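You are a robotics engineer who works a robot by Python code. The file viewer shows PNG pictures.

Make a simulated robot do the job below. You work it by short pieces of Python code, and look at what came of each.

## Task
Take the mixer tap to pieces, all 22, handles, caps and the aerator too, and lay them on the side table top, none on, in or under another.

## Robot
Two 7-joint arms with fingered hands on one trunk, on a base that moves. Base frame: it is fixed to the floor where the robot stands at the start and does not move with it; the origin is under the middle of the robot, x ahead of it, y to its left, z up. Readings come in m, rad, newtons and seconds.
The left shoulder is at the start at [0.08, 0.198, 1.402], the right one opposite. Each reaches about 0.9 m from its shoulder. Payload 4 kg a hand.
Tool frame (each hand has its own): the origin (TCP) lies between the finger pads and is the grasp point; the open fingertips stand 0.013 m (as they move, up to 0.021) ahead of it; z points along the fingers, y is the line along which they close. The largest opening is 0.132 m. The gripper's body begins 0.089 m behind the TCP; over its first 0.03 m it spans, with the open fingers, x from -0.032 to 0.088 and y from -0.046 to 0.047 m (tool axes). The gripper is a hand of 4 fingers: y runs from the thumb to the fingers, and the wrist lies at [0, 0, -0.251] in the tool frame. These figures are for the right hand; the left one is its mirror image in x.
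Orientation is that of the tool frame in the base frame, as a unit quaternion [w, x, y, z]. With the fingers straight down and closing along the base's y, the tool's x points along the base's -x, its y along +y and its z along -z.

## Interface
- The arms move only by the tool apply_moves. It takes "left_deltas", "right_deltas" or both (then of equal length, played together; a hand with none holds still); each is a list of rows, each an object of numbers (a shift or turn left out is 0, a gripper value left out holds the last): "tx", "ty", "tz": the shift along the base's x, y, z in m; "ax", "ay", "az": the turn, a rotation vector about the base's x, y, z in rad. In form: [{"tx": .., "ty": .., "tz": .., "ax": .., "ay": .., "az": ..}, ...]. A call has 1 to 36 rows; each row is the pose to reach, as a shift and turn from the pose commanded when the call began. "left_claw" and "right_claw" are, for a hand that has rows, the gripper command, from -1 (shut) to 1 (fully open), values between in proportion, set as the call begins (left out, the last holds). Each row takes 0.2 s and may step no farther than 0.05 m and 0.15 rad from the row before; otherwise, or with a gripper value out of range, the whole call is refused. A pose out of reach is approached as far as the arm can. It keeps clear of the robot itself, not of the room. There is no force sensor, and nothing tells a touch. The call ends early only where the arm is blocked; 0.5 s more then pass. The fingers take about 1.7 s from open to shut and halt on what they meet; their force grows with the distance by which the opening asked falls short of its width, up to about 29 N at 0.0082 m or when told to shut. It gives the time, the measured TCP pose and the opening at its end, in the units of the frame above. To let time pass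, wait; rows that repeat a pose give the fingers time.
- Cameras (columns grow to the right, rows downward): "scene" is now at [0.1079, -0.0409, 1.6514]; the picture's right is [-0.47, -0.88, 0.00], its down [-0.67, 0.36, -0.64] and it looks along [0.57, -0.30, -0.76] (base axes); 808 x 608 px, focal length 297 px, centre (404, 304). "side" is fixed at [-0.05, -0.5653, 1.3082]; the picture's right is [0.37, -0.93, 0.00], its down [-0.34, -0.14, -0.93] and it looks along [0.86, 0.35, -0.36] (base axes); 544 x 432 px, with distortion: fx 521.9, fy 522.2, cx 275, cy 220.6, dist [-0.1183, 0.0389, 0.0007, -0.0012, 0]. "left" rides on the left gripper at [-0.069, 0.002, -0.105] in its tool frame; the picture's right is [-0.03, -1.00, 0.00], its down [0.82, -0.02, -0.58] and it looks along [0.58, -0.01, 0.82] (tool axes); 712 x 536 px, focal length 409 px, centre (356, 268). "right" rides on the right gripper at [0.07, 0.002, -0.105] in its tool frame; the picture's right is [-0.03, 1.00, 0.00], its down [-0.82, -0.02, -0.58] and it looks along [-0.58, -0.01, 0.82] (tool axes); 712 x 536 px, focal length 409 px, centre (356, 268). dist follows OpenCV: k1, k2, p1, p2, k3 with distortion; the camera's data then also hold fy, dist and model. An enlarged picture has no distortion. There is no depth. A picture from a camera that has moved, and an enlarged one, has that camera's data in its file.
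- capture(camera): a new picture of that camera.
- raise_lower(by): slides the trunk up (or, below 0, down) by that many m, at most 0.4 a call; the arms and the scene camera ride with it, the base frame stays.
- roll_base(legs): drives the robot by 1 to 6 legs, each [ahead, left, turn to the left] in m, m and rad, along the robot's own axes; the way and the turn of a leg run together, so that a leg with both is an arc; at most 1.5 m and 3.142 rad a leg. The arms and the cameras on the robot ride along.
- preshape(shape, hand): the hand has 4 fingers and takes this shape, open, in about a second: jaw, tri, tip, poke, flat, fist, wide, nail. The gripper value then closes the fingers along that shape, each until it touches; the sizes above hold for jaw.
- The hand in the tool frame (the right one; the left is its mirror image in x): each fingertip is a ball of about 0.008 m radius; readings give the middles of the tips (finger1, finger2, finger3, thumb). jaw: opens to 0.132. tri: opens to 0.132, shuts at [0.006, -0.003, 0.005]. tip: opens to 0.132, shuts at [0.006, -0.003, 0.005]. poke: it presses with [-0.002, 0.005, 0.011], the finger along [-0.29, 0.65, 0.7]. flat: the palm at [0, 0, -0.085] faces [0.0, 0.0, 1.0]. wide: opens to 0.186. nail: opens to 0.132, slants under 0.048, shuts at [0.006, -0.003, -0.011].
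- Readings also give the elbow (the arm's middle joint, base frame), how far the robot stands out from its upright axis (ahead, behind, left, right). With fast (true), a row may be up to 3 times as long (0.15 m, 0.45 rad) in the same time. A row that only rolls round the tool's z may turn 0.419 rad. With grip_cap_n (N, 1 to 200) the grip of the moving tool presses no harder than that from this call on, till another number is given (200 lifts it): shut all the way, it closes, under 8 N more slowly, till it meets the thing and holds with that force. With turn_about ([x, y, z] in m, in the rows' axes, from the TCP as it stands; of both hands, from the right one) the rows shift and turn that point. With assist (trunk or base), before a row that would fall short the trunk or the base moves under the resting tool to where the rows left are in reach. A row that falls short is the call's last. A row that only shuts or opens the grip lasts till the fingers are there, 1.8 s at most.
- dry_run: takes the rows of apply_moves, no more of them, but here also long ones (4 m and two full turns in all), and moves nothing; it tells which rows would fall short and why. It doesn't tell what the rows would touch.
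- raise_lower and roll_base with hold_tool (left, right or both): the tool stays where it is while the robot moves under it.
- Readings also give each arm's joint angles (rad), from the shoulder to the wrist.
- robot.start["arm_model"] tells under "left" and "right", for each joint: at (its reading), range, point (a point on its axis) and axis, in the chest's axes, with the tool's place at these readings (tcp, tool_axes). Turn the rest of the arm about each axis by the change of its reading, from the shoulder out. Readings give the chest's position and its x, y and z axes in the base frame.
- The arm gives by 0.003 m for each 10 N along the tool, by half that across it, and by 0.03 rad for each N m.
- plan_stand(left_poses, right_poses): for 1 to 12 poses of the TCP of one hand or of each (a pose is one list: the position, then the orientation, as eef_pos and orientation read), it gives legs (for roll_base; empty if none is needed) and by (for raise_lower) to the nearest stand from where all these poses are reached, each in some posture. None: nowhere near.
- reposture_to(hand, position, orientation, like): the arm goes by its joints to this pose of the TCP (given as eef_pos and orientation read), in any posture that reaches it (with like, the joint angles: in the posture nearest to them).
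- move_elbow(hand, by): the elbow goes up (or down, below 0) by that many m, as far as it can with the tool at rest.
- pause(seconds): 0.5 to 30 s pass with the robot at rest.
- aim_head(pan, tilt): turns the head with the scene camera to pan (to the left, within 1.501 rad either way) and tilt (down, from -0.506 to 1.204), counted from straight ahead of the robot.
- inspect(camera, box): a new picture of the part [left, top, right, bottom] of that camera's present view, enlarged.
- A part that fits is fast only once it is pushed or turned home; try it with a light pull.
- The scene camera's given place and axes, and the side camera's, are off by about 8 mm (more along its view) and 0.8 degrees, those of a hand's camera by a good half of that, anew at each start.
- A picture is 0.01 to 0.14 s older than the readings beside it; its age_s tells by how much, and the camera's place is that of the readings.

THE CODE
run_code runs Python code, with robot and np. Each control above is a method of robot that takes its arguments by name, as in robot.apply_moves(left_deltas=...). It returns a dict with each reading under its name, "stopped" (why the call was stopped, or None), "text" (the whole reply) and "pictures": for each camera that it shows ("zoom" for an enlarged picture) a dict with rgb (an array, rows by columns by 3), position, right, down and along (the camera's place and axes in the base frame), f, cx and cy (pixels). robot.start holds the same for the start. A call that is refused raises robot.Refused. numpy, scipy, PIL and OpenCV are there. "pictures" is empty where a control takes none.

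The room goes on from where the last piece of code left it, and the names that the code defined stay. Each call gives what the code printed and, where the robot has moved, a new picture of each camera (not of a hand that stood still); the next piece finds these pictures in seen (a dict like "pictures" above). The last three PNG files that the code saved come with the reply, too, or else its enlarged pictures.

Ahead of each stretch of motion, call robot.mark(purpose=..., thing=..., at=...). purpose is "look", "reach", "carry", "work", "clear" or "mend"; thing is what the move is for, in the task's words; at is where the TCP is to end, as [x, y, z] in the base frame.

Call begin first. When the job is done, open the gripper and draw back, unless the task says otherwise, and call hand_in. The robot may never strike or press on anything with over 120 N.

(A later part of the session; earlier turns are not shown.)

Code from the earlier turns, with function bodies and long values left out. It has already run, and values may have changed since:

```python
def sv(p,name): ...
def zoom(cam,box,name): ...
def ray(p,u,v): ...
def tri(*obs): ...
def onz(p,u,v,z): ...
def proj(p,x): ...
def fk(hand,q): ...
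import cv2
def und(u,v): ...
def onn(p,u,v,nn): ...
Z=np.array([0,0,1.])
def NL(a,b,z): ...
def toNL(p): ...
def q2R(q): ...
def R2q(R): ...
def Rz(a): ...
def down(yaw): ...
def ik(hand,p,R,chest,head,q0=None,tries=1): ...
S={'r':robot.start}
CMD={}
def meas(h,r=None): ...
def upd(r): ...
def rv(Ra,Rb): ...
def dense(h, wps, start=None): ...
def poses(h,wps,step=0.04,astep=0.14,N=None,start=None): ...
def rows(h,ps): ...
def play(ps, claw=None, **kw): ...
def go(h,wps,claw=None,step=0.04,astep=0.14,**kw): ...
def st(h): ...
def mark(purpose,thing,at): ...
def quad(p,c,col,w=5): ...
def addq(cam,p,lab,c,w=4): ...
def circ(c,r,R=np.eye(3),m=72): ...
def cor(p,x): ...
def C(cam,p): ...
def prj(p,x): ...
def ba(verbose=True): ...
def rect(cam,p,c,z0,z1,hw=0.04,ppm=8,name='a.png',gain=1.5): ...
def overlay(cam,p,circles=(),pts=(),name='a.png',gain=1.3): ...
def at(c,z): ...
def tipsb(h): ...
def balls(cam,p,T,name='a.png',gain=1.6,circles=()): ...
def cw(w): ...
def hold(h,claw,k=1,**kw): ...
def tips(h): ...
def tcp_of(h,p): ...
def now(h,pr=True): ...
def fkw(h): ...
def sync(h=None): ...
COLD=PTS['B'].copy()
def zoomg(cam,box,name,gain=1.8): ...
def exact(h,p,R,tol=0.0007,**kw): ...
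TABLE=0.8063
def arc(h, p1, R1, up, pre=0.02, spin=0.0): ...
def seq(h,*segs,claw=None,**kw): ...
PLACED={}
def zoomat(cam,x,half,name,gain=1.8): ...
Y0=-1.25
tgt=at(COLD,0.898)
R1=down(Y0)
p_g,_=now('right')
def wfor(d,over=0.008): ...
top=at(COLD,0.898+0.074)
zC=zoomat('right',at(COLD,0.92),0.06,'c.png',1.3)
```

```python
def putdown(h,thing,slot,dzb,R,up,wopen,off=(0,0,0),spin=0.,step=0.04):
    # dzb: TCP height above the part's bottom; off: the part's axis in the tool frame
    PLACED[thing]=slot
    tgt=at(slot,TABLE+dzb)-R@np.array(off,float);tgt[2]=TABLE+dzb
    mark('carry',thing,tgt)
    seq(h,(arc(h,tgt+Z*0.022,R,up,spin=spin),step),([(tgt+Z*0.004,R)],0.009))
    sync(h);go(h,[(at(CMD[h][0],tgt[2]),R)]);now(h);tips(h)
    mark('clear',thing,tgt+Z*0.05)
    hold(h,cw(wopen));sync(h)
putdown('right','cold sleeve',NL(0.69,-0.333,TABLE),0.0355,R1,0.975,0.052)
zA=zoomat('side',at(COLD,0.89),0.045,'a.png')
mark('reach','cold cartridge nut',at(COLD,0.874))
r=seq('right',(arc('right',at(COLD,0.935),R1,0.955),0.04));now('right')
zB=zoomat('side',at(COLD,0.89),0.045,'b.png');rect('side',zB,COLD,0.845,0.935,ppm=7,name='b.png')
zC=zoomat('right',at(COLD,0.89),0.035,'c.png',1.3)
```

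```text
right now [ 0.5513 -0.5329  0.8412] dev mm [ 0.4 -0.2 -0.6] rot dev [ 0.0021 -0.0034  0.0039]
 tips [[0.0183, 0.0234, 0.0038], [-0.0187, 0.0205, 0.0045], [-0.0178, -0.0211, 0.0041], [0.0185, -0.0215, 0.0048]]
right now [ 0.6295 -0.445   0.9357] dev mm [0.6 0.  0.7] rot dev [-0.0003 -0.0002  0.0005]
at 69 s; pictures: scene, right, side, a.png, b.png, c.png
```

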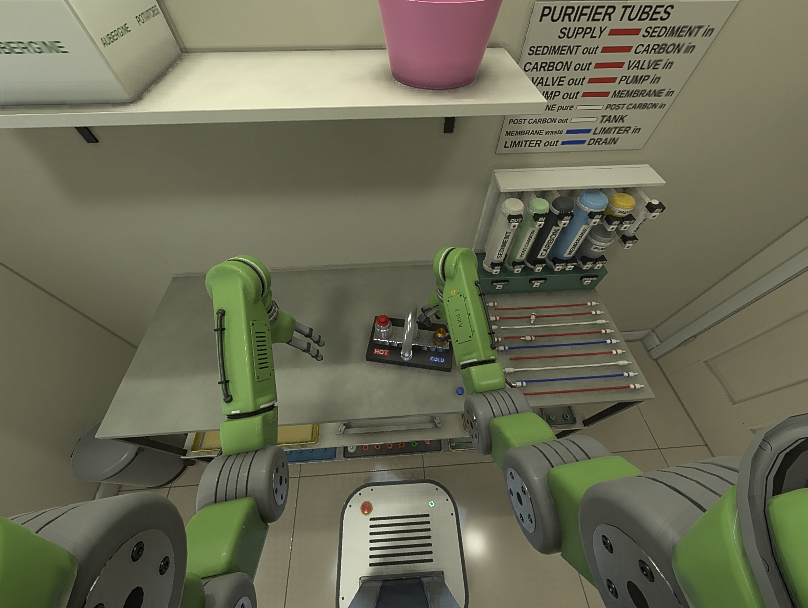

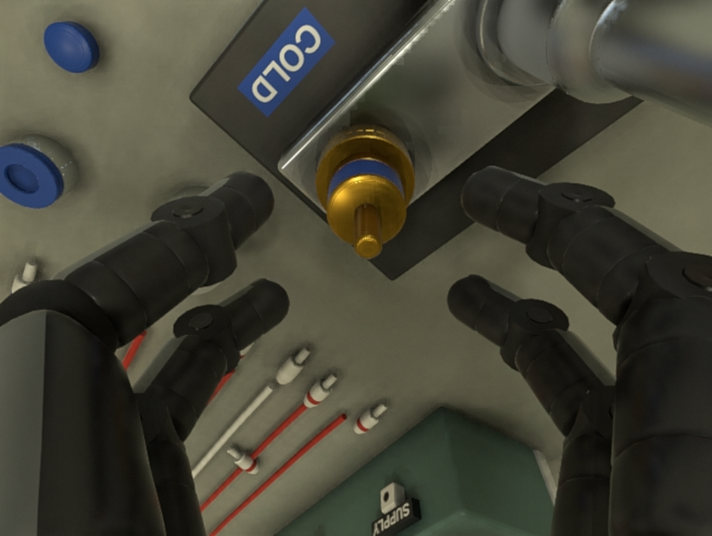

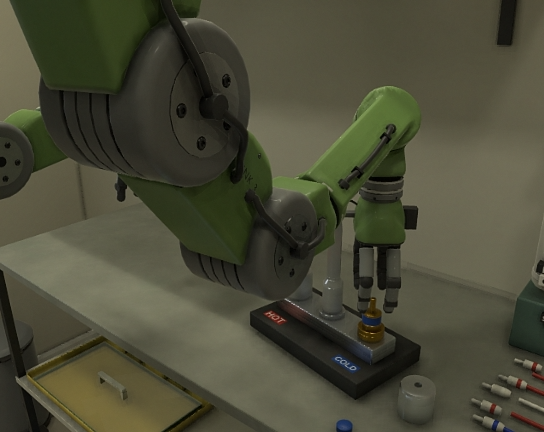

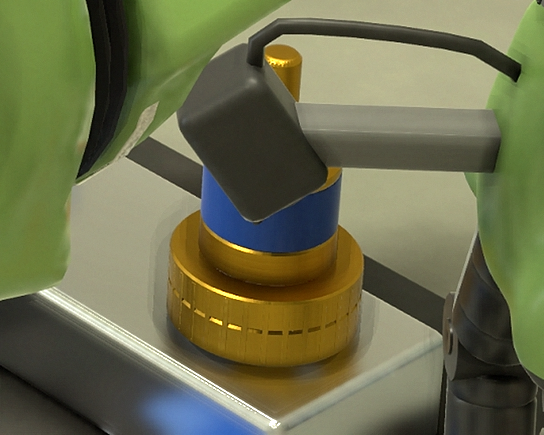

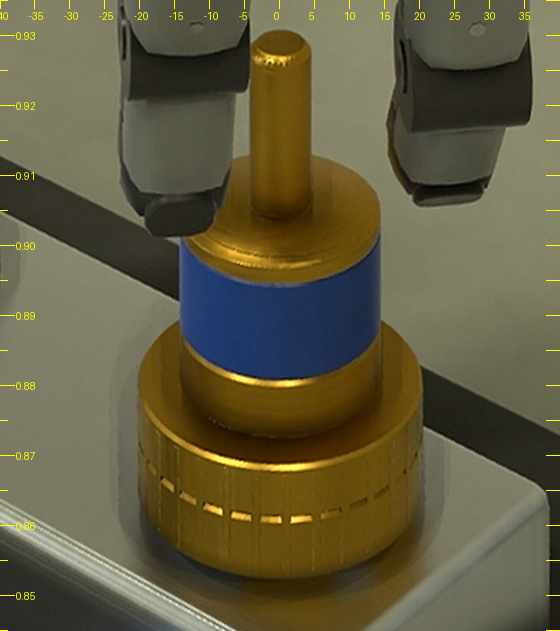

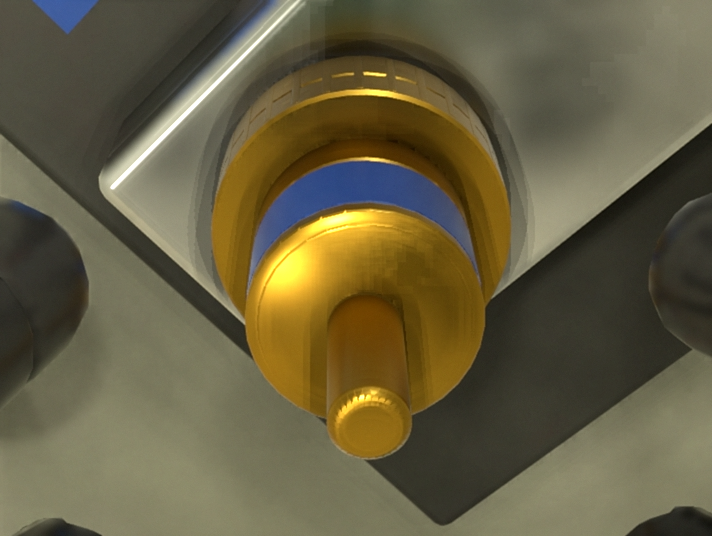

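```python
def roll(h,c,yaw0,yaw1,z0,z1,astep=0.3,**kw):
    N=int(np.ceil(abs(yaw1-yaw0)/astep))
    return play({h:[(at(c,z0+(z1-z0)*k/N),down(yaw0+(yaw1-yaw0)*k/N)) for k in range(1,N+1)]},**kw)
tgt=at(COLD,0.878)
sync('right');r=go('right',[(tgt+Z*0.004,R1)],step=0.015);exact('right',tgt,R1);now('right')
r=hold('right',cw(wfor(0.041)));st('right');tips('right');now('right')
zA=zoomat('side',at(COLD,0.89),0.045,'a.png')
mark('work','cold cartridge nut',tgt)
r=roll('right',COLD,Y0,Y0+1.12,0.878,0.878,astep=0.14);st('right');tips('right');now('right')
zB=zoomat('side',at(COLD,0.89),0.045,'b.png');zC=zoomat('right',at(COLD,0.88),0.035,'c.png',1.3)
```

```text
right now [ 0.6291 -0.4451  0.8797] dev mm [ 0.2 -0.1  1.7] rot dev [ 0.0008 -0.0004  0.0014]
right t 72.7 pos [ 0.6288 -0.4436  0.8783] NL [ 0.736  -0.2248  0.8783] dev mm [-0.1  1.4  0.3] rot dev [ 0.    -0.003  0.006] w 0.0233 q [-0.115, 0.349, 0.042, 1.321, 2.417, 2.114, 1.885]
 tips [[0.0182, 0.0157, 0.0036], [-0.0178, 0.0166, 0.0037], [-0.018, -0.0172, 0.0029], [0.0204, -0.012, 0.0019]]
right now [ 0.6289 -0.4435  0.8783] dev mm [0.  1.5 0.3] rot dev [-0.0012 -0.0013  0.0043]
right t 74.7 pos [ 0.6288 -0.4431  0.8782] NL [ 0.7358 -0.2243  0.8782] dev mm [-0.1  1.9  0.2] rot dev [ 0.002 -0.004 -0.01 ] w 0.0215 q [-0.113, 0.316, 0.108, 1.281, 2.429, 2.1, 0.789]
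 tips [[0.0179, 0.0139, 0.0031], [-0.0178, 0.015, 0.0024], [-0.0175, -0.0173, 0.0038], [0.0225, -0.0098, 0.0007]]
right now [ 0.6288 -0.443   0.8779] dev mm [-0.1  1.9 -0.1] rot dev [ 0.0024 -0.0057 -0.0106]
at 75 s; pictures: scene, right, side, a.png, b.png, c.png
```

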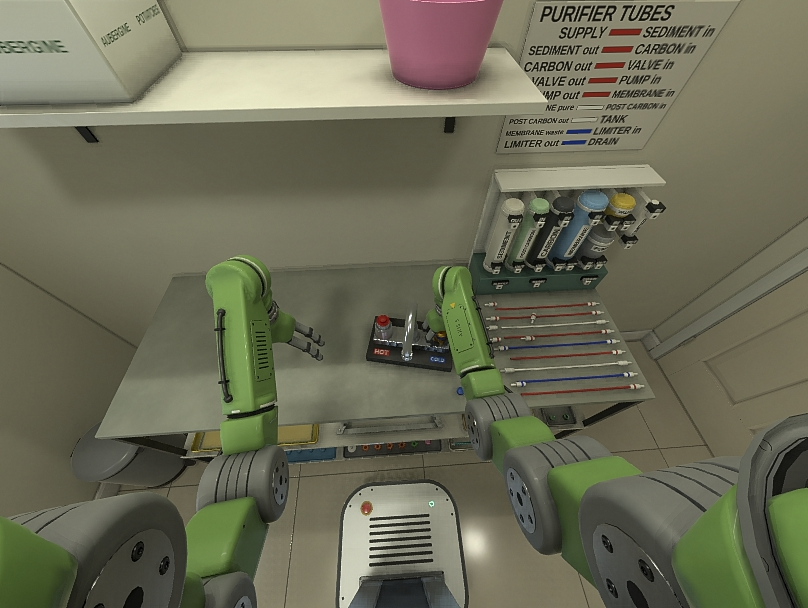

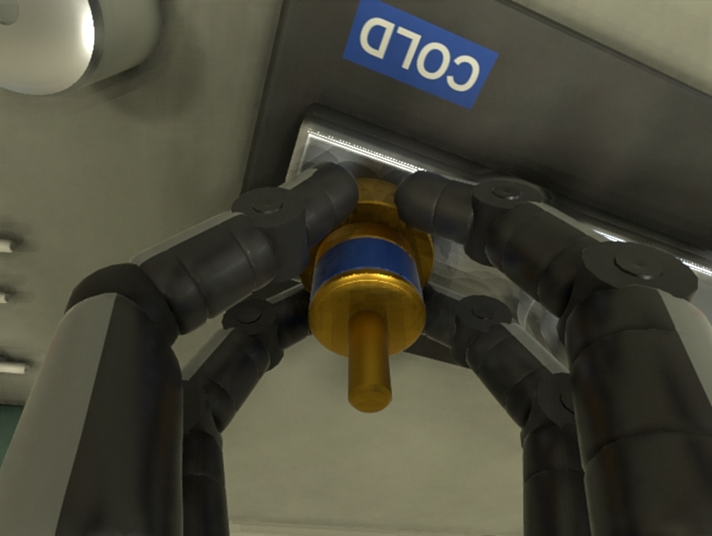

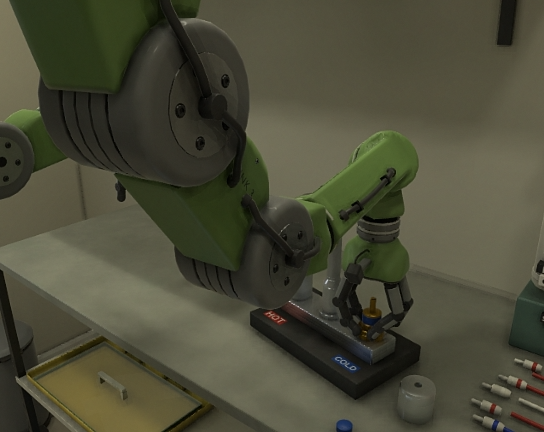

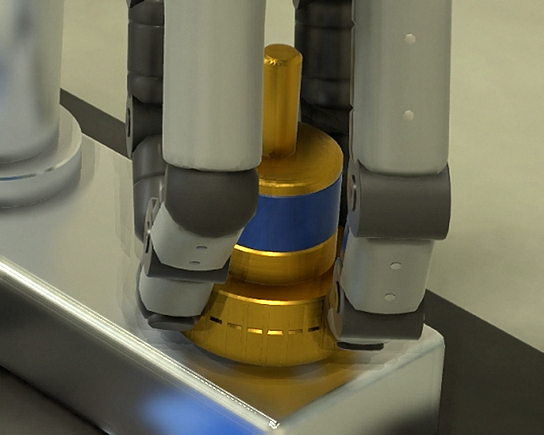

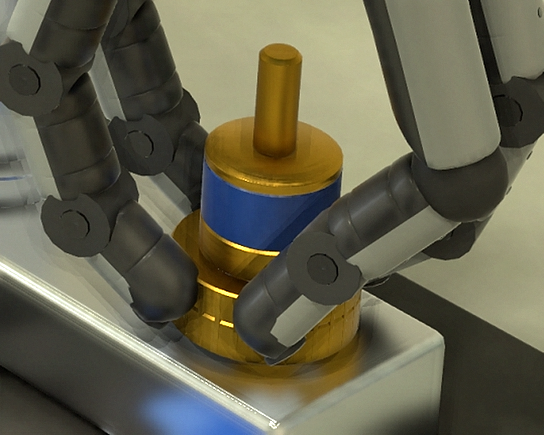

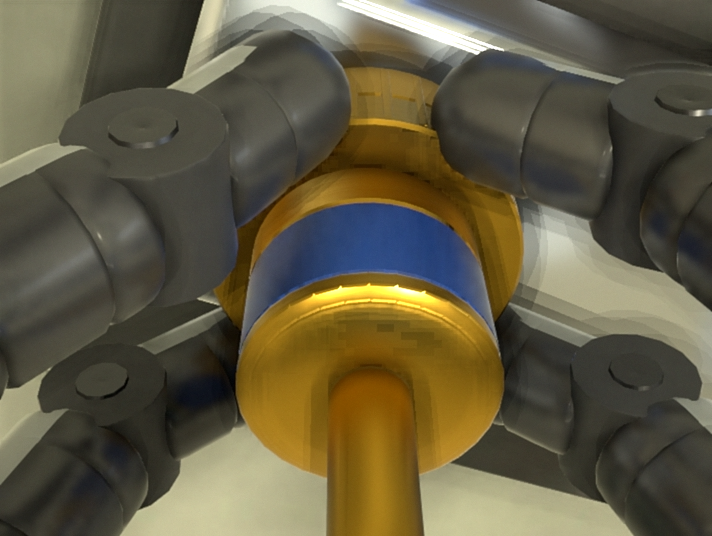

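```python
Y1=3.35
r=roll('right',COLD,Y0+1.12,Y1,0.878,0.8795,astep=0.3);st('right');tips('right');now('right')
zB=zoomat('side',at(COLD,0.89),0.045,'b.png');rect('side',zB,COLD,0.845,0.935,ppm=7,name='b.png');zC=zoomat('right',at(COLD,0.88),0.035,'c.png',1.3)
```

```text
right t 77.6 pos [ 0.6293 -0.4449  0.8788] NL [ 0.7369 -0.2258  0.8788] dev mm [ 0.4  0.1 -0.7] rot dev [-0.002  0.004  0.004] w 0.0217 q [-0.115, 0.211, 0.365, 1.105, 2.435, 2.073, -2.691]
 tips [[0.0179, 0.0139, 0.0031], [-0.0178, 0.015, 0.0024], [-0.0177, -0.0179, 0.0032], [0.0225, -0.0098, 0.0007]]
right now [ 0.6304 -0.445   0.8786] dev mm [ 1.5  0.  -0.9] rot dev [-0.0044  0.0072  0.0056]
at 78 s; pictures: scene, right, side, b.png, c.png
```

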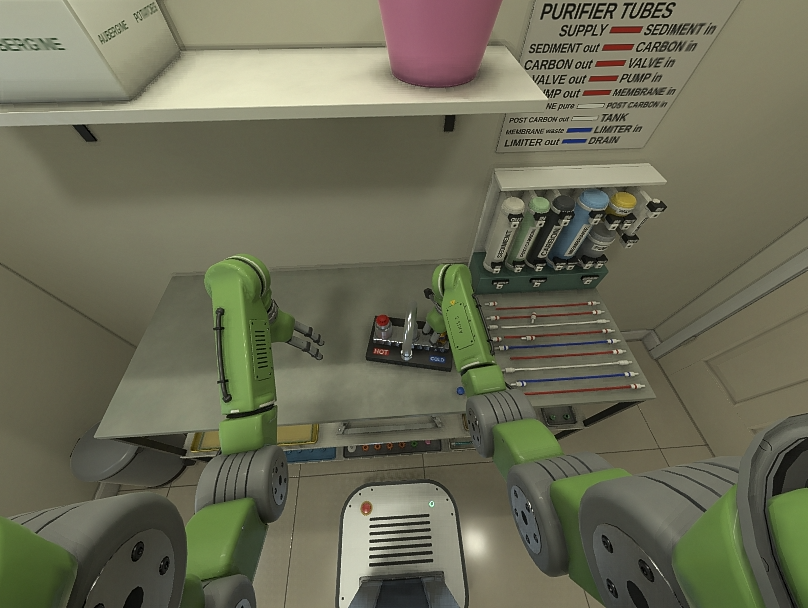

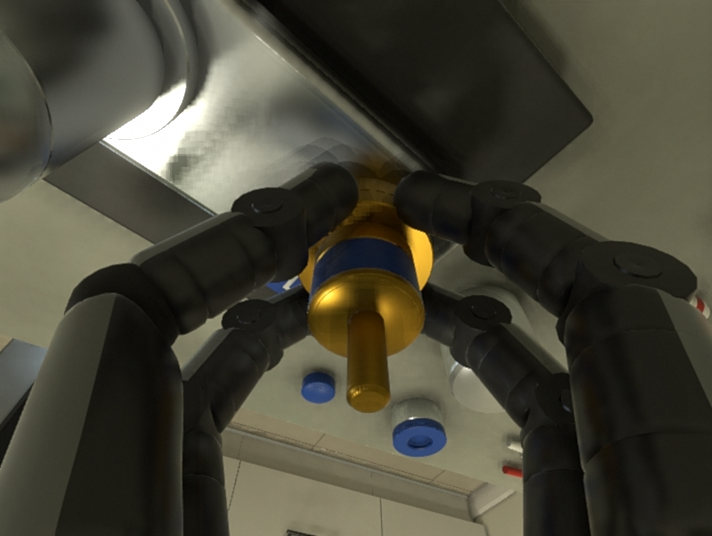

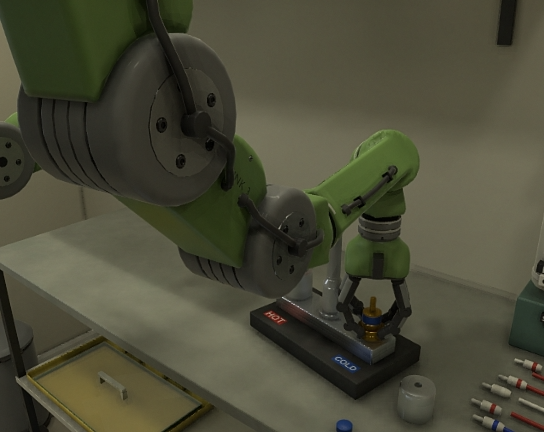

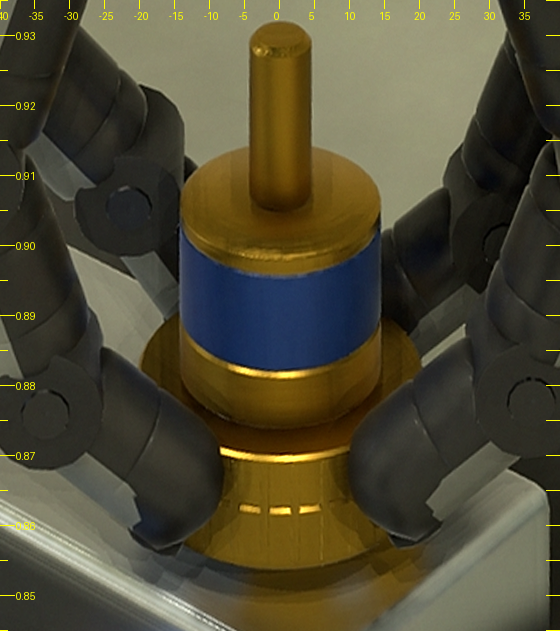

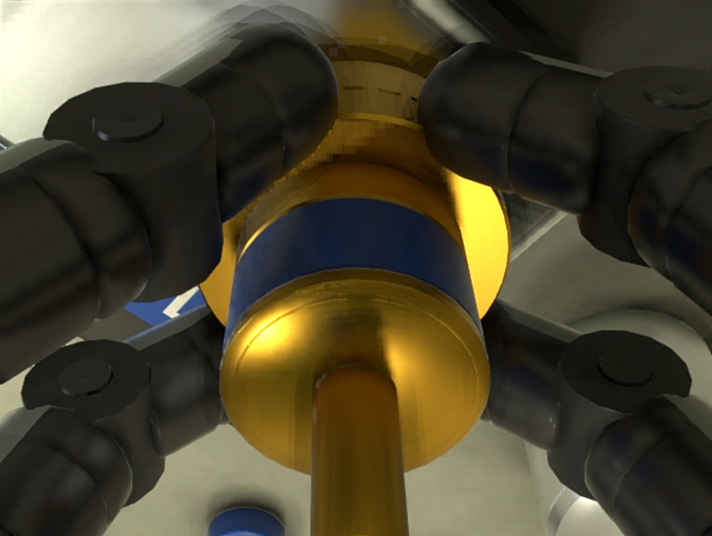

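```python
def shift(za,zb,box):
    # vertical image shift (px, up positive) of zb against za in box
    a=cv2.cvtColor(za['rgb'],cv2.COLOR_RGB2GRAY).astype(np.float32);b=cv2.cvtColor(zb['rgb'],cv2.COLOR_RGB2GRAY).astype(np.float32)
    x0,y0,x1,y1=box;m=cv2.matchTemplate(b,a[y0:y1,x0:x1],cv2.TM_CCOEFF_NORMED);_,v,_,loc=cv2.minMaxLoc(m);return loc[0]-x0,y0-loc[1],round(v,2)
R2=down(Y1)
r=go('right',[(at(COLD,0.8835),R2)],step=0.002);st('right');tips('right');now('right')
zA=zoomat('side',at(COLD,0.89),0.045,'a.png');rect('side',zA,COLD,0.845,0.935,ppm=7,name='a.png');print(shift(zB,zA,(250,30,310,90)))
```

```text
right t 78.3 pos [ 0.6292 -0.4449  0.8789] NL [ 0.7368 -0.2259  0.8789] dev mm [ 0.3  0.1 -4.6] rot dev [-0.002  0.004  0.004] w 0.0217 q [-0.115, 0.201, 0.372, 1.115, 2.431, 2.08, -2.693]
 tips [[0.0179, 0.0139, 0.0031], [-0.0178, 0.015, 0.0024], [-0.0177, -0.0179, 0.0032], [0.0225, -0.0098, 0.0007]]
right now [ 0.6303 -0.4449  0.8787] dev mm [ 1.4  0.1 -4.8] rot dev [-0.0039  0.0065  0.0053]
(0, 0, 1.0)
at 78 s; pictures: scene, side, a.png
```

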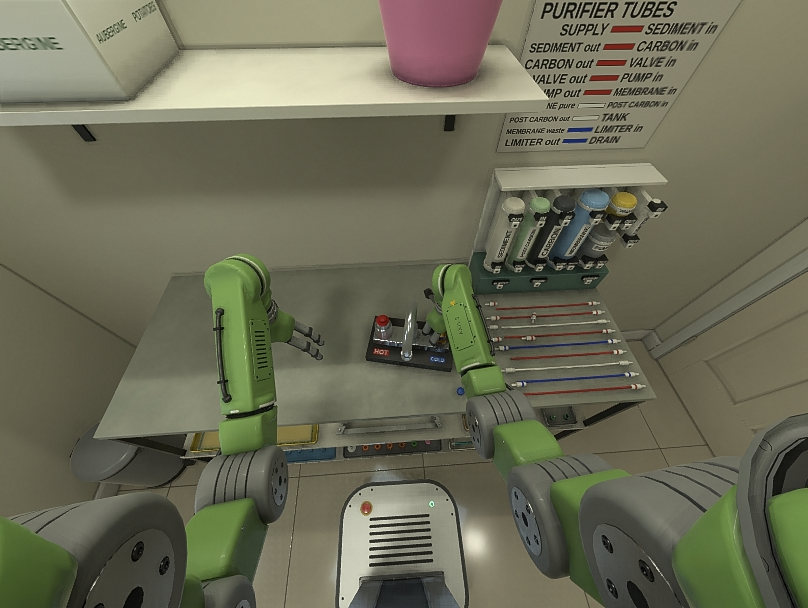

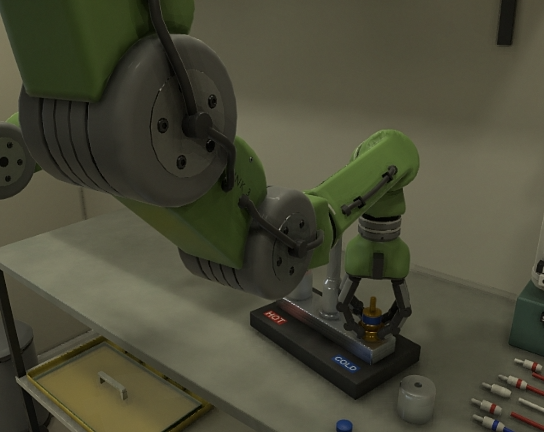

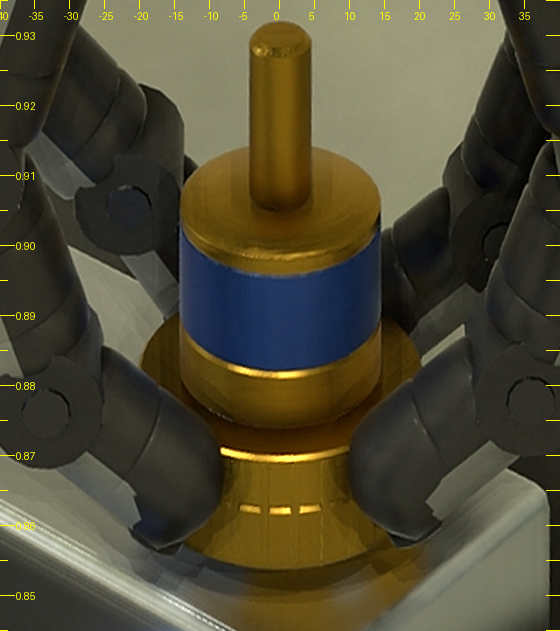

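```python
def stroke(h,c,z,wg,wo,ya,yb,rise=0.0013,pre=0.0025):
    # from the end of a stroke: let go, wind back to ya, grip at height z, turn to yb
    play({h:[(at(c,z),CMD[h][1])]*2},{h:cw(wo)});sync(h)
    roll(h,c,yb,ya,z,z,astep=0.4);now(h)
    hold(h,cw(wg));tips(h);z0=now(h)[0][2];zc=CMD[h][0][2]
    roll(h,c,ya,yb,zc+pre*0.5,zc+rise+pre,astep=0.33);tips(h)
    z1=now(h)[0][2];print('rise mm',round((z1-z0)*1e3,1),'of',(rise+pre)*1e3);return z1-z0
mark('work','cold cartridge',at(COLD,0.881))
stroke('right',COLD,0.8785,wfor(0.041),0.036,Y0,Y1)
zA=zoomat('side',at(COLD,0.89),0.045,'a.png');rect('side',zA,COLD,0.845,0.935,ppm=7,name='a.png');print(shift(zB,zA,(250,30,310,90)))
```

```text
right now [ 0.6291 -0.446   0.8792] dev mm [ 0.2 -1.1  0.7] rot dev [ 0.0018  0.0044 -0.0084]
 tips [[0.0185, 0.017, 0.0041], [-0.0174, 0.0159, 0.0023], [-0.018, -0.0159, 0.0028], [0.0198, -0.0153, 0.0057]]
right now [ 0.6296 -0.447   0.8782] dev mm [ 0.7 -2.  -0.3] rot dev [ 0.0034  0.0042 -0.0044]
 tips [[0.0185, 0.017, 0.0041], [-0.0174, 0.0159, 0.0023], [-0.018, -0.0159, 0.0028], [0.0197, -0.0149, 0.0027]]
right now [ 0.6286 -0.4441  0.8802] dev mm [-0.3  0.8 -2.1] rot dev [0.0014 0.0072 0.0023]
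rise mm 2.0 of 3.8
(0, 6, 0.98)
at 86 s; pictures: scene, side, a.png
```

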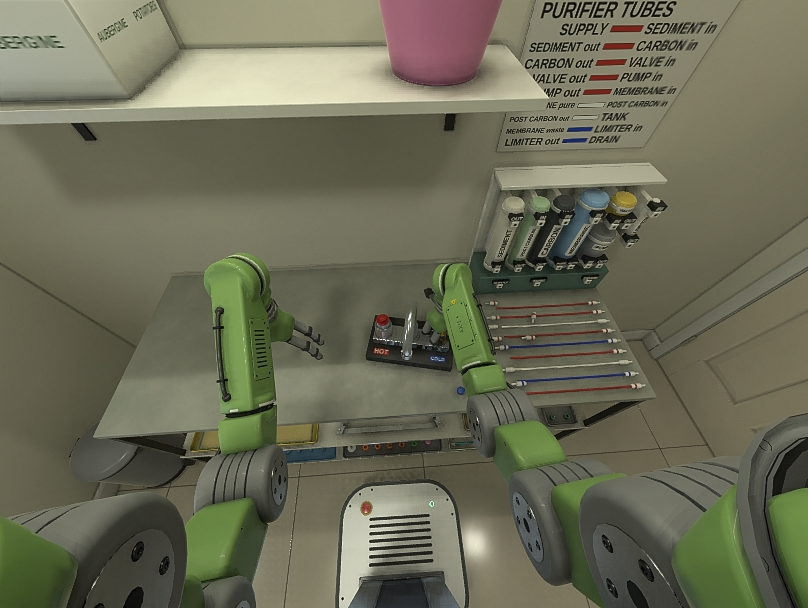

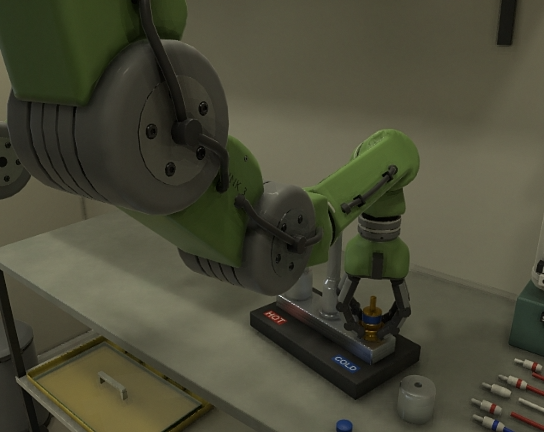

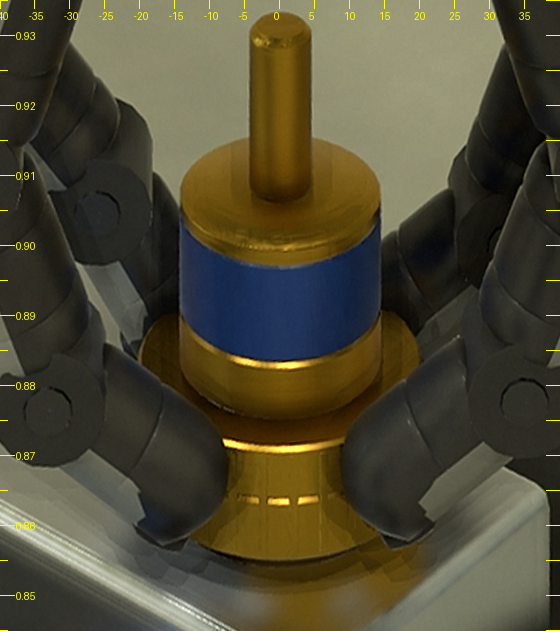

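```python
z=0.8797
for k in range(2):
    d=stroke('right',COLD,z,wfor(0.041),0.036,Y0,Y1,pre=0.003);z+=0.0013
    zA=zoomat('side',at(COLD,0.89),0.045,'a.png');s=shift(zB,zA,(250,30,310,90));print('shift',s,'elbow',S['r']['right_elbow'])
    if d>0.0032: break
rect('side',zA,COLD,0.845,0.935,ppm=7,name='a.png');st('right')
```

```text
Traceback (most recent call last):
  File "code43", line 4, in <module>
    d=stroke('right',COLD,z,wfor(0.041),0.036,Y0,Y1,pre=0.003);z+=0.0013
  File "code42", line 5, in stroke
    roll(h,c,yb,ya,z,z,astep=0.4);now(h)
    ~~~~^^^^^^^^^^^^^^^^^^^^^^^^^
  File "code39", line 4, in roll
    return play({h:[(at(c,z0+(z1-z0)*k/N),down(yaw0+(yaw1-yaw0)*k/N)) for k in range(1,N+1)]},**kw)
  File "code8", line 43, in play
    r=upd(robot.apply_moves(**a,**kw))
          ~~~~~~~~~~~~~~~~~^^^^^^^^^^
Refused: row 1 steps farther than a row can; nothing moved
at 87 s; pictures: scene, right, side
```

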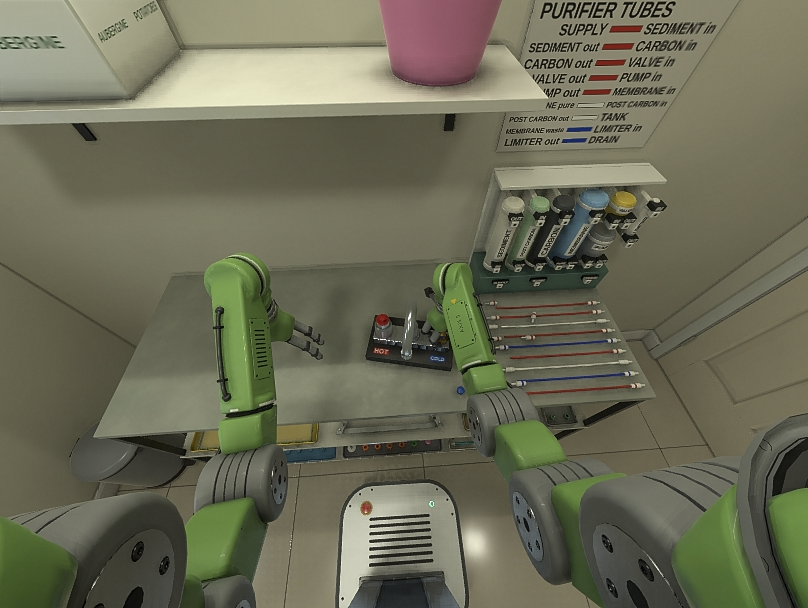

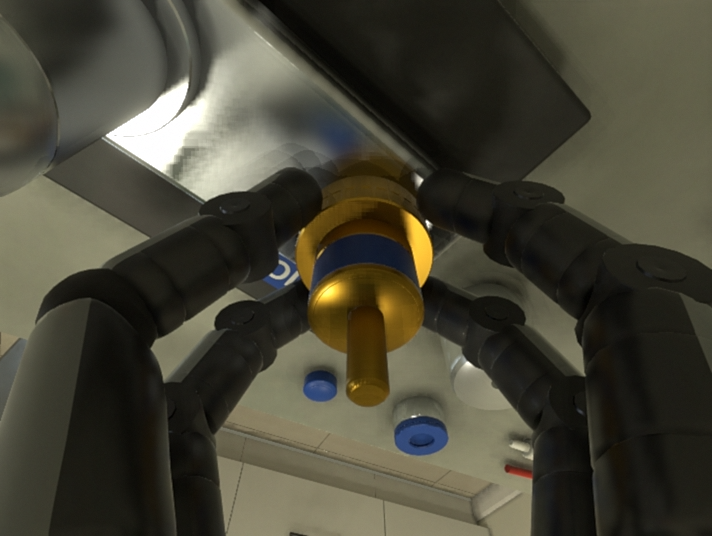

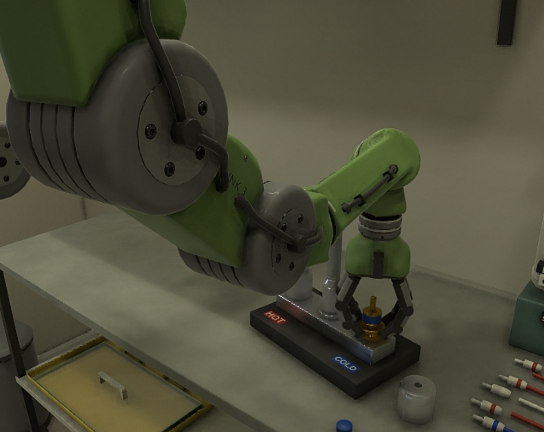

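```python
def roll(h,c,yaw0,yaw1,z0,z1,astep=0.3,**kw):
    s=np.sign(yaw1-yaw0);ya=yaw0+s*0.12;N=int(np.ceil(abs(yaw1-ya)/astep))
    ps=[(at(c,z0+(z1-z0)*k/N),down(ya+(yaw1-ya)*k/N)) for k in range(0,N+1)]
    return play({h:ps},**kw)
def stroke(h,c,z,wg,wo,ya,yb,rise=0.0013,pre=0.003,opened=False):
    if not opened: play({h:[(at(c,z),CMD[h][1])]*2},{h:cw(wo)})
    sync(h)
    roll(h,c,yb,ya,z,z,astep=0.4)
    hold(h,cw(wg));tips(h);z0=now(h)[0][2];zc=CMD[h][0][2]
    roll(h,c,ya,yb,zc+pre*0.5,zc+rise+pre,astep=0.35);tips(h)
    z1=now(h)[0][2];print('rise mm',round((z1-z0)*1e3,1),'of',(rise+pre)*1e3);return z1-z0
z=0.8797
for k in range(2):
    d=stroke('right',COLD,z,wfor(0.041),0.036,Y0,Y1,opened=(k==0));z+=0.0013
    zA=zoomat('side',at(COLD,0.89),0.045,'a.png');s=shift(zB,zA,(250,30,310,90));print('shift',s,'elbow',S['r']['right_elbow'])
    if d>0.0032: break
rect('side',zA,COLD,0.845,0.935,ppm=7,name='a.png');st('right')
```

```text
tips [[0.0189, 0.017, 0.0042], [-0.0184, 0.0163, 0.0042], [-0.0182, -0.0157, 0.003], [0.0197, -0.0145, 0.0025]]
right now [ 0.629  -0.4453  0.8771] dev mm [ 0.1 -0.3 -2.6] rot dev [ 0.0018  0.0024 -0.0014]
 tips [[0.0182, 0.0164, 0.0036], [-0.0179, 0.0162, 0.0033], [-0.0182, -0.0157, 0.003], [0.0195, -0.0152, 0.0039]]
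right now [ 0.629  -0.4448  0.8787] dev mm [ 0.1  0.2 -5.3] rot dev [-0.0005  0.001  -0.0012]
rise mm 1.5 of 4.3
shift (1, 11, 0.99) elbow [0.324, -0.3818, 1.1371]
 tips [[0.0178, 0.0174, 0.0045], [-0.0181, 0.0159, 0.0032], [-0.0179, -0.0167, 0.0022], [0.0197, -0.0153, 0.0026]]
right now [ 0.6297 -0.4447  0.8801] dev mm [ 0.8  0.3 -0.9] rot dev [ 0.0039  0.0044 -0.0006]
 tips [[0.0175, 0.0155, 0.0034], [-0.0183, 0.016, 0.0036], [-0.0179, -0.0167, 0.0022], [0.0197, -0.0153, 0.0026]]
right now [ 0.6287 -0.4454  0.8816] dev mm [-0.2 -0.4 -3.7] rot dev [ 0.0031 -0.0001  0.0012]
rise mm 1.5 of 4.3
shift (1, 17, 0.99) elbow [0.3263, -0.3791, 1.1387]
right t 103.1 pos [ 0.6296 -0.445   0.881 ] NL [ 0.7372 -0.2258  0.881 ] dev mm [ 0.7 -0.  -4.3] rot dev [ 0.002 -0.002  0.002] w 0.024 q [-0.113, 0.126, 0.555, 0.998, 2.449, 2.059, -2.681]
at 103 s; pictures: scene, right, side, a.png
```

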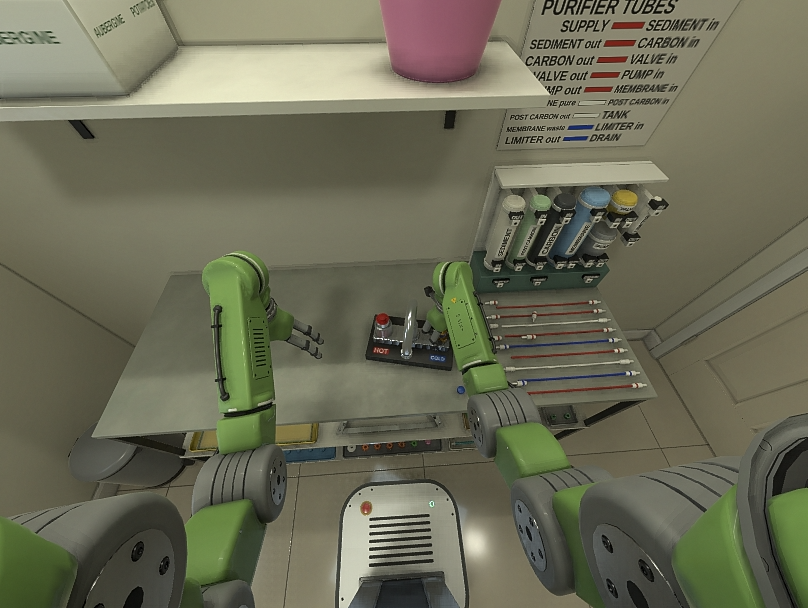

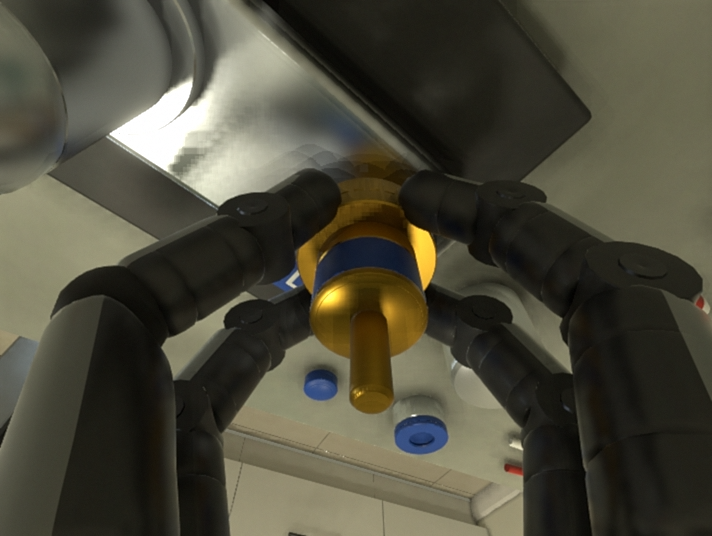

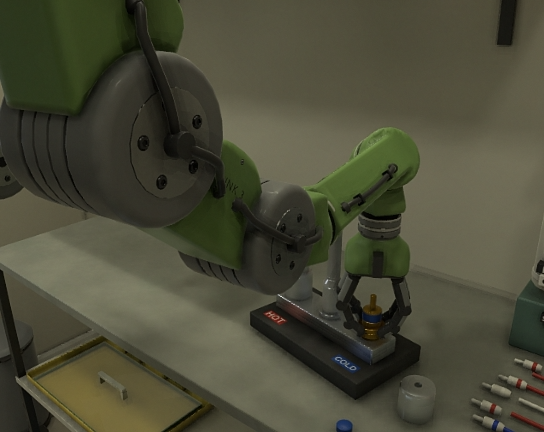

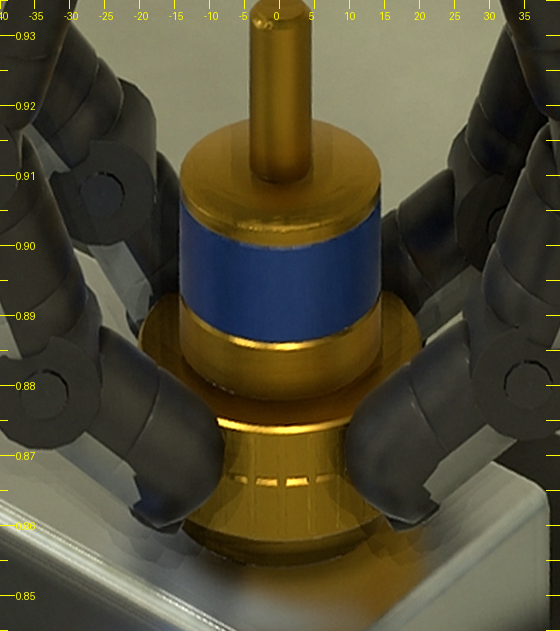

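```python
for k in range(3):
    d=stroke('right',COLD,z,wfor(0.041),0.036,Y0,Y1);z+=0.0013
    zA=zoomat('side',at(COLD,0.89),0.045,'a.png');s=shift(zB,zA,(250,40,310,100));print('shift',s,'elbow',S['r']['right_elbow'],S['r']['chest position'])
    if d>0.0030: break
rect('side',zA,COLD,0.845,0.935,ppm=7,name='a.png');st('right')
```

```text
tips [[0.0179, 0.0139, 0.0027], [-0.0173, 0.0179, 0.0032], [-0.0175, -0.0191, 0.0039], [0.0202, -0.0111, 0.0019]]
right now [ 0.6302 -0.4426  0.8796] dev mm [ 1.3  2.3 -2.7] rot dev [-0.0015  0.0004  0.0037]
 tips [[0.0172, 0.0131, 0.003], [-0.0173, 0.0179, 0.0032], [-0.0175, -0.0191, 0.0039], [0.0199, -0.0097, 0.0012]]
right now [ 0.6284 -0.4441  0.8844] dev mm [-0.5  0.9 -2.2] rot dev [-0.0024  0.0038  0.0078]
rise mm 4.8 of 4.3
shift (1, 33, 0.95) elbow [0.328, -0.3805, 1.1432] [0.162, -0.1379, 1.4133]
right t 111.5 pos [ 0.6279 -0.442   0.885 ] NL [ 0.7346 -0.2235  0.885 ] dev mm [-1.   3.  -1.6] rot dev [-0.002  0.004  0.008] w 0.0221 q [-0.119, 0.103, 0.614, 0.953, 2.447, 2.054, -2.679]
at 111 s; pictures: scene, right, side, a.png
```

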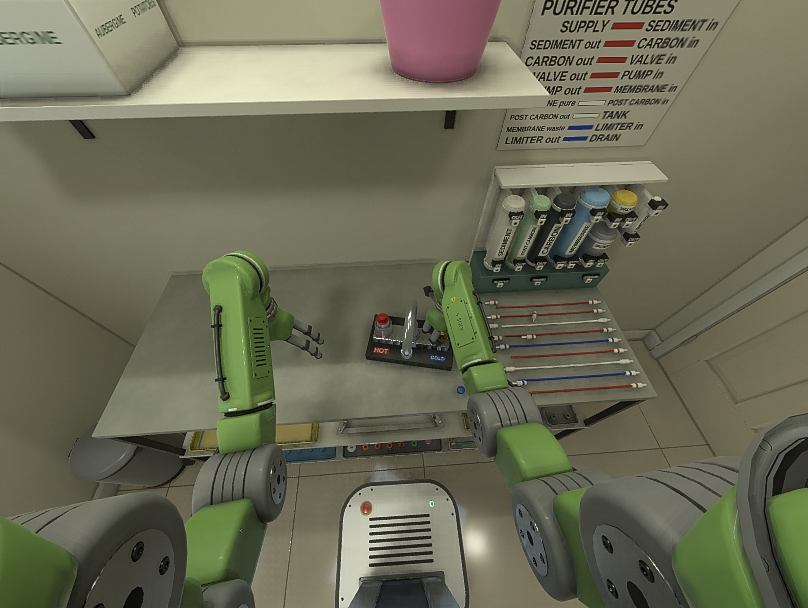

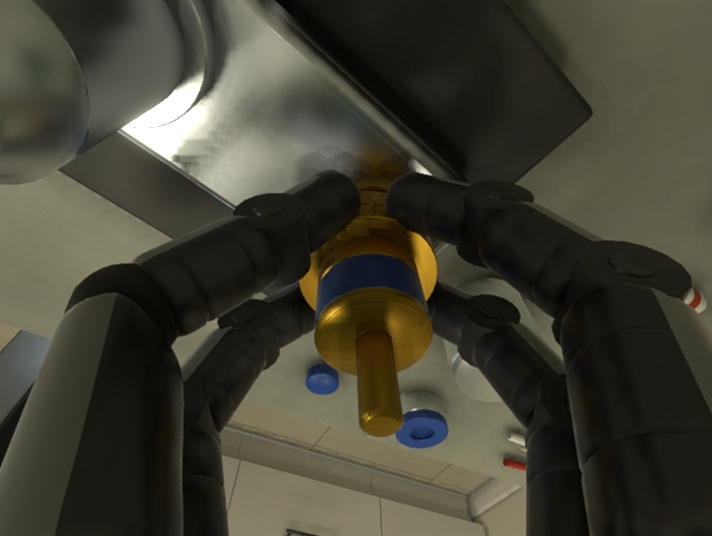

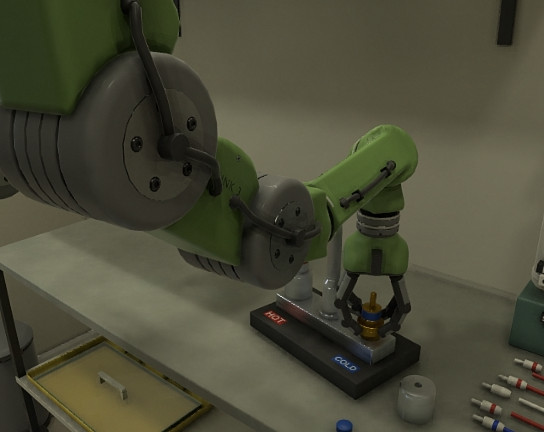

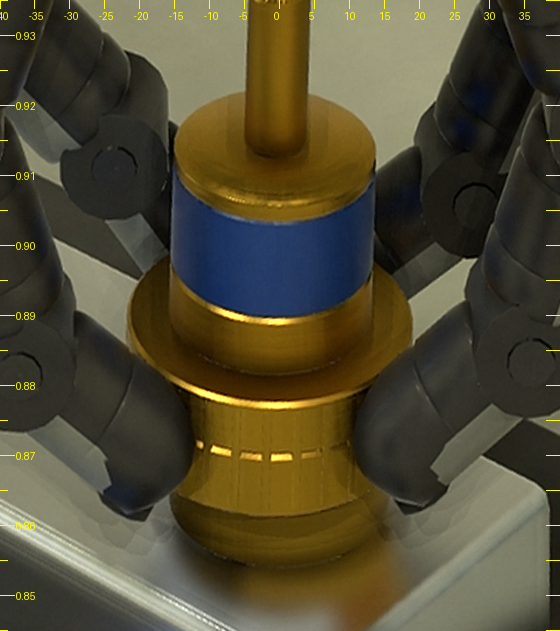

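```python
mark('work','cold cartridge',at(COLD,0.92))
r=go('right',[(at(COLD,0.922),R2)],step=0.007);st('right');tips('right');now('right')
zA=zoomat('side',at(COLD,0.905),0.06,'a.png');rect('side',zA,COLD,0.845,0.965,ppm=6,name='a.png');zC=zoomat('right',at(COLD,0.87),0.035,'c.png',1.5)
```

```text
right t 113.2 pos [ 0.6289 -0.4426  0.9197] NL [ 0.7358 -0.2238  0.9197] dev mm [ 0.   2.4 -2.3] rot dev [-0.002 -0.    -0.   ] w 0.019 q [-0.119, 0.079, 0.695, 0.998, 2.354, 2.213, -2.766]
 tips [[0.0175, 0.0083, 0.0011], [-0.0186, 0.0146, 0.0023], [-0.0178, -0.0236, 0.0048], [0.0212, -0.0007, -0.0027]]
right now [ 0.6282 -0.4423  0.9195] dev mm [-0.6  2.7 -2.5] rot dev [-0.0024  0.0035  0.0007]
at 113 s; pictures: scene, right, side, a.png, c.png
```

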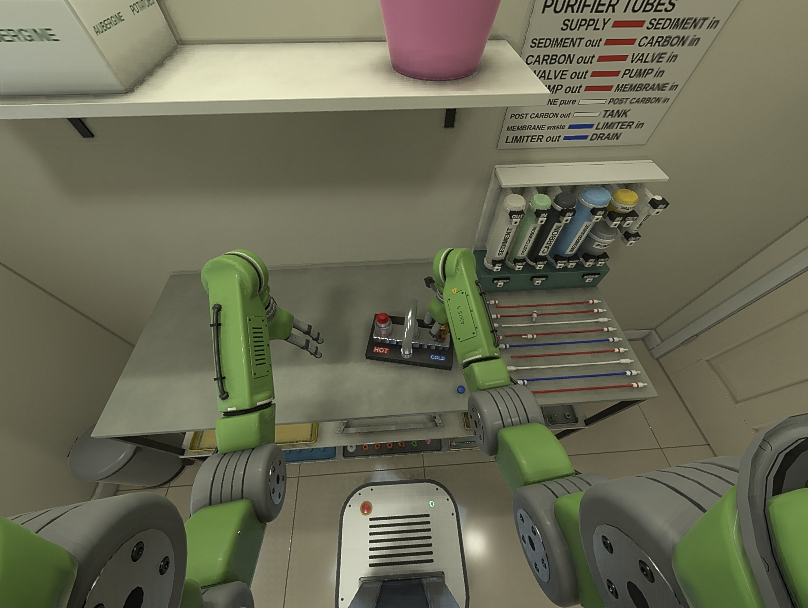

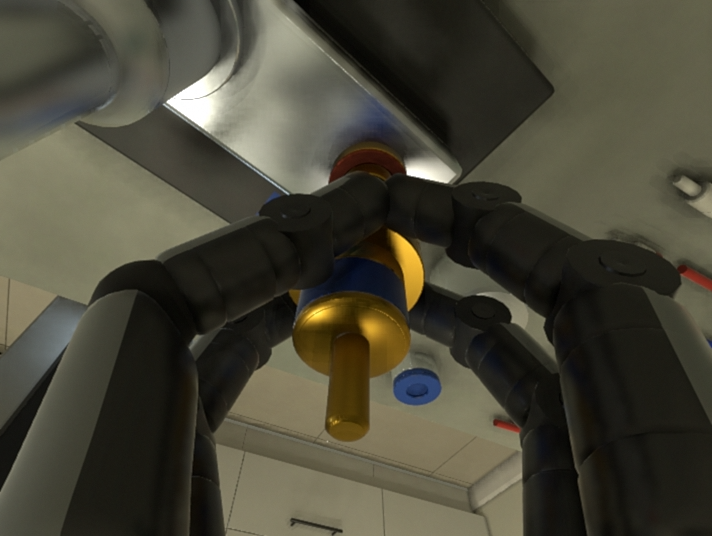

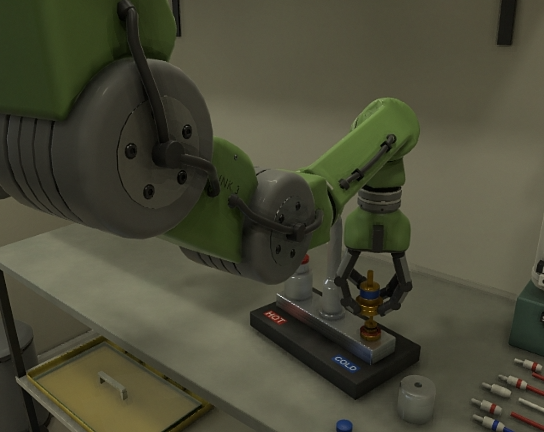

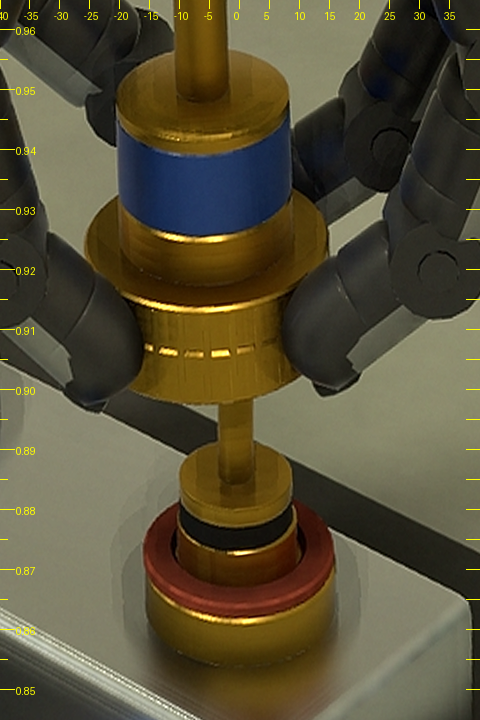

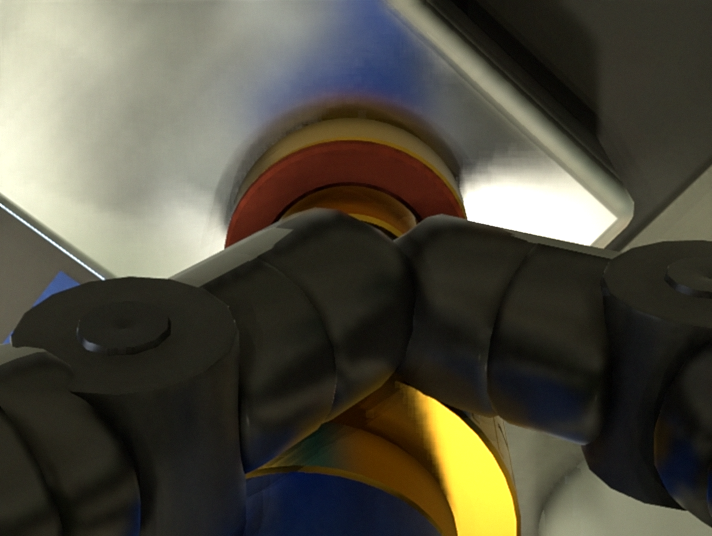

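```python
r=go('right',[(at(COLD,0.95),R2)],step=0.01);st('right');tips('right');now('right')
zA=zoomat('side',at(COLD,0.89),0.04,'a.png');rect('side',zA,COLD,0.85,0.93,hw=0.03,ppm=10,name='a.png',gain=2);zC=zoomat('side',at(COLD,0.95),0.05,'c.png');rect('side',zC,COLD,0.90,1.0,ppm=6,name='c.png')
zB=zoomat('right',at(COLD,0.875),0.03,'b.png',1.5)
```

```text
right t 114.2 pos [ 0.6284 -0.4431  0.949 ] NL [ 0.7354 -0.2244  0.949 ] dev mm [-0.5  1.9 -1. ] rot dev [-0.004 -0.    -0.   ] w 0.019 q [-0.119, 0.058, 0.778, 0.998, 2.286, 2.316, -2.836]
 tips [[0.0178, 0.0078, 0.0003], [-0.0179, 0.0135, 0.0029], [-0.0178, -0.0236, 0.0048], [0.021, -0.0013, -0.0015]]
right now [ 0.6297 -0.4437  0.9487] dev mm [ 0.8  1.3 -1.3] rot dev [-0.0022  0.0001  0.0015]
at 114 s; pictures: scene, right, side, a.png, c.png, b.png
```

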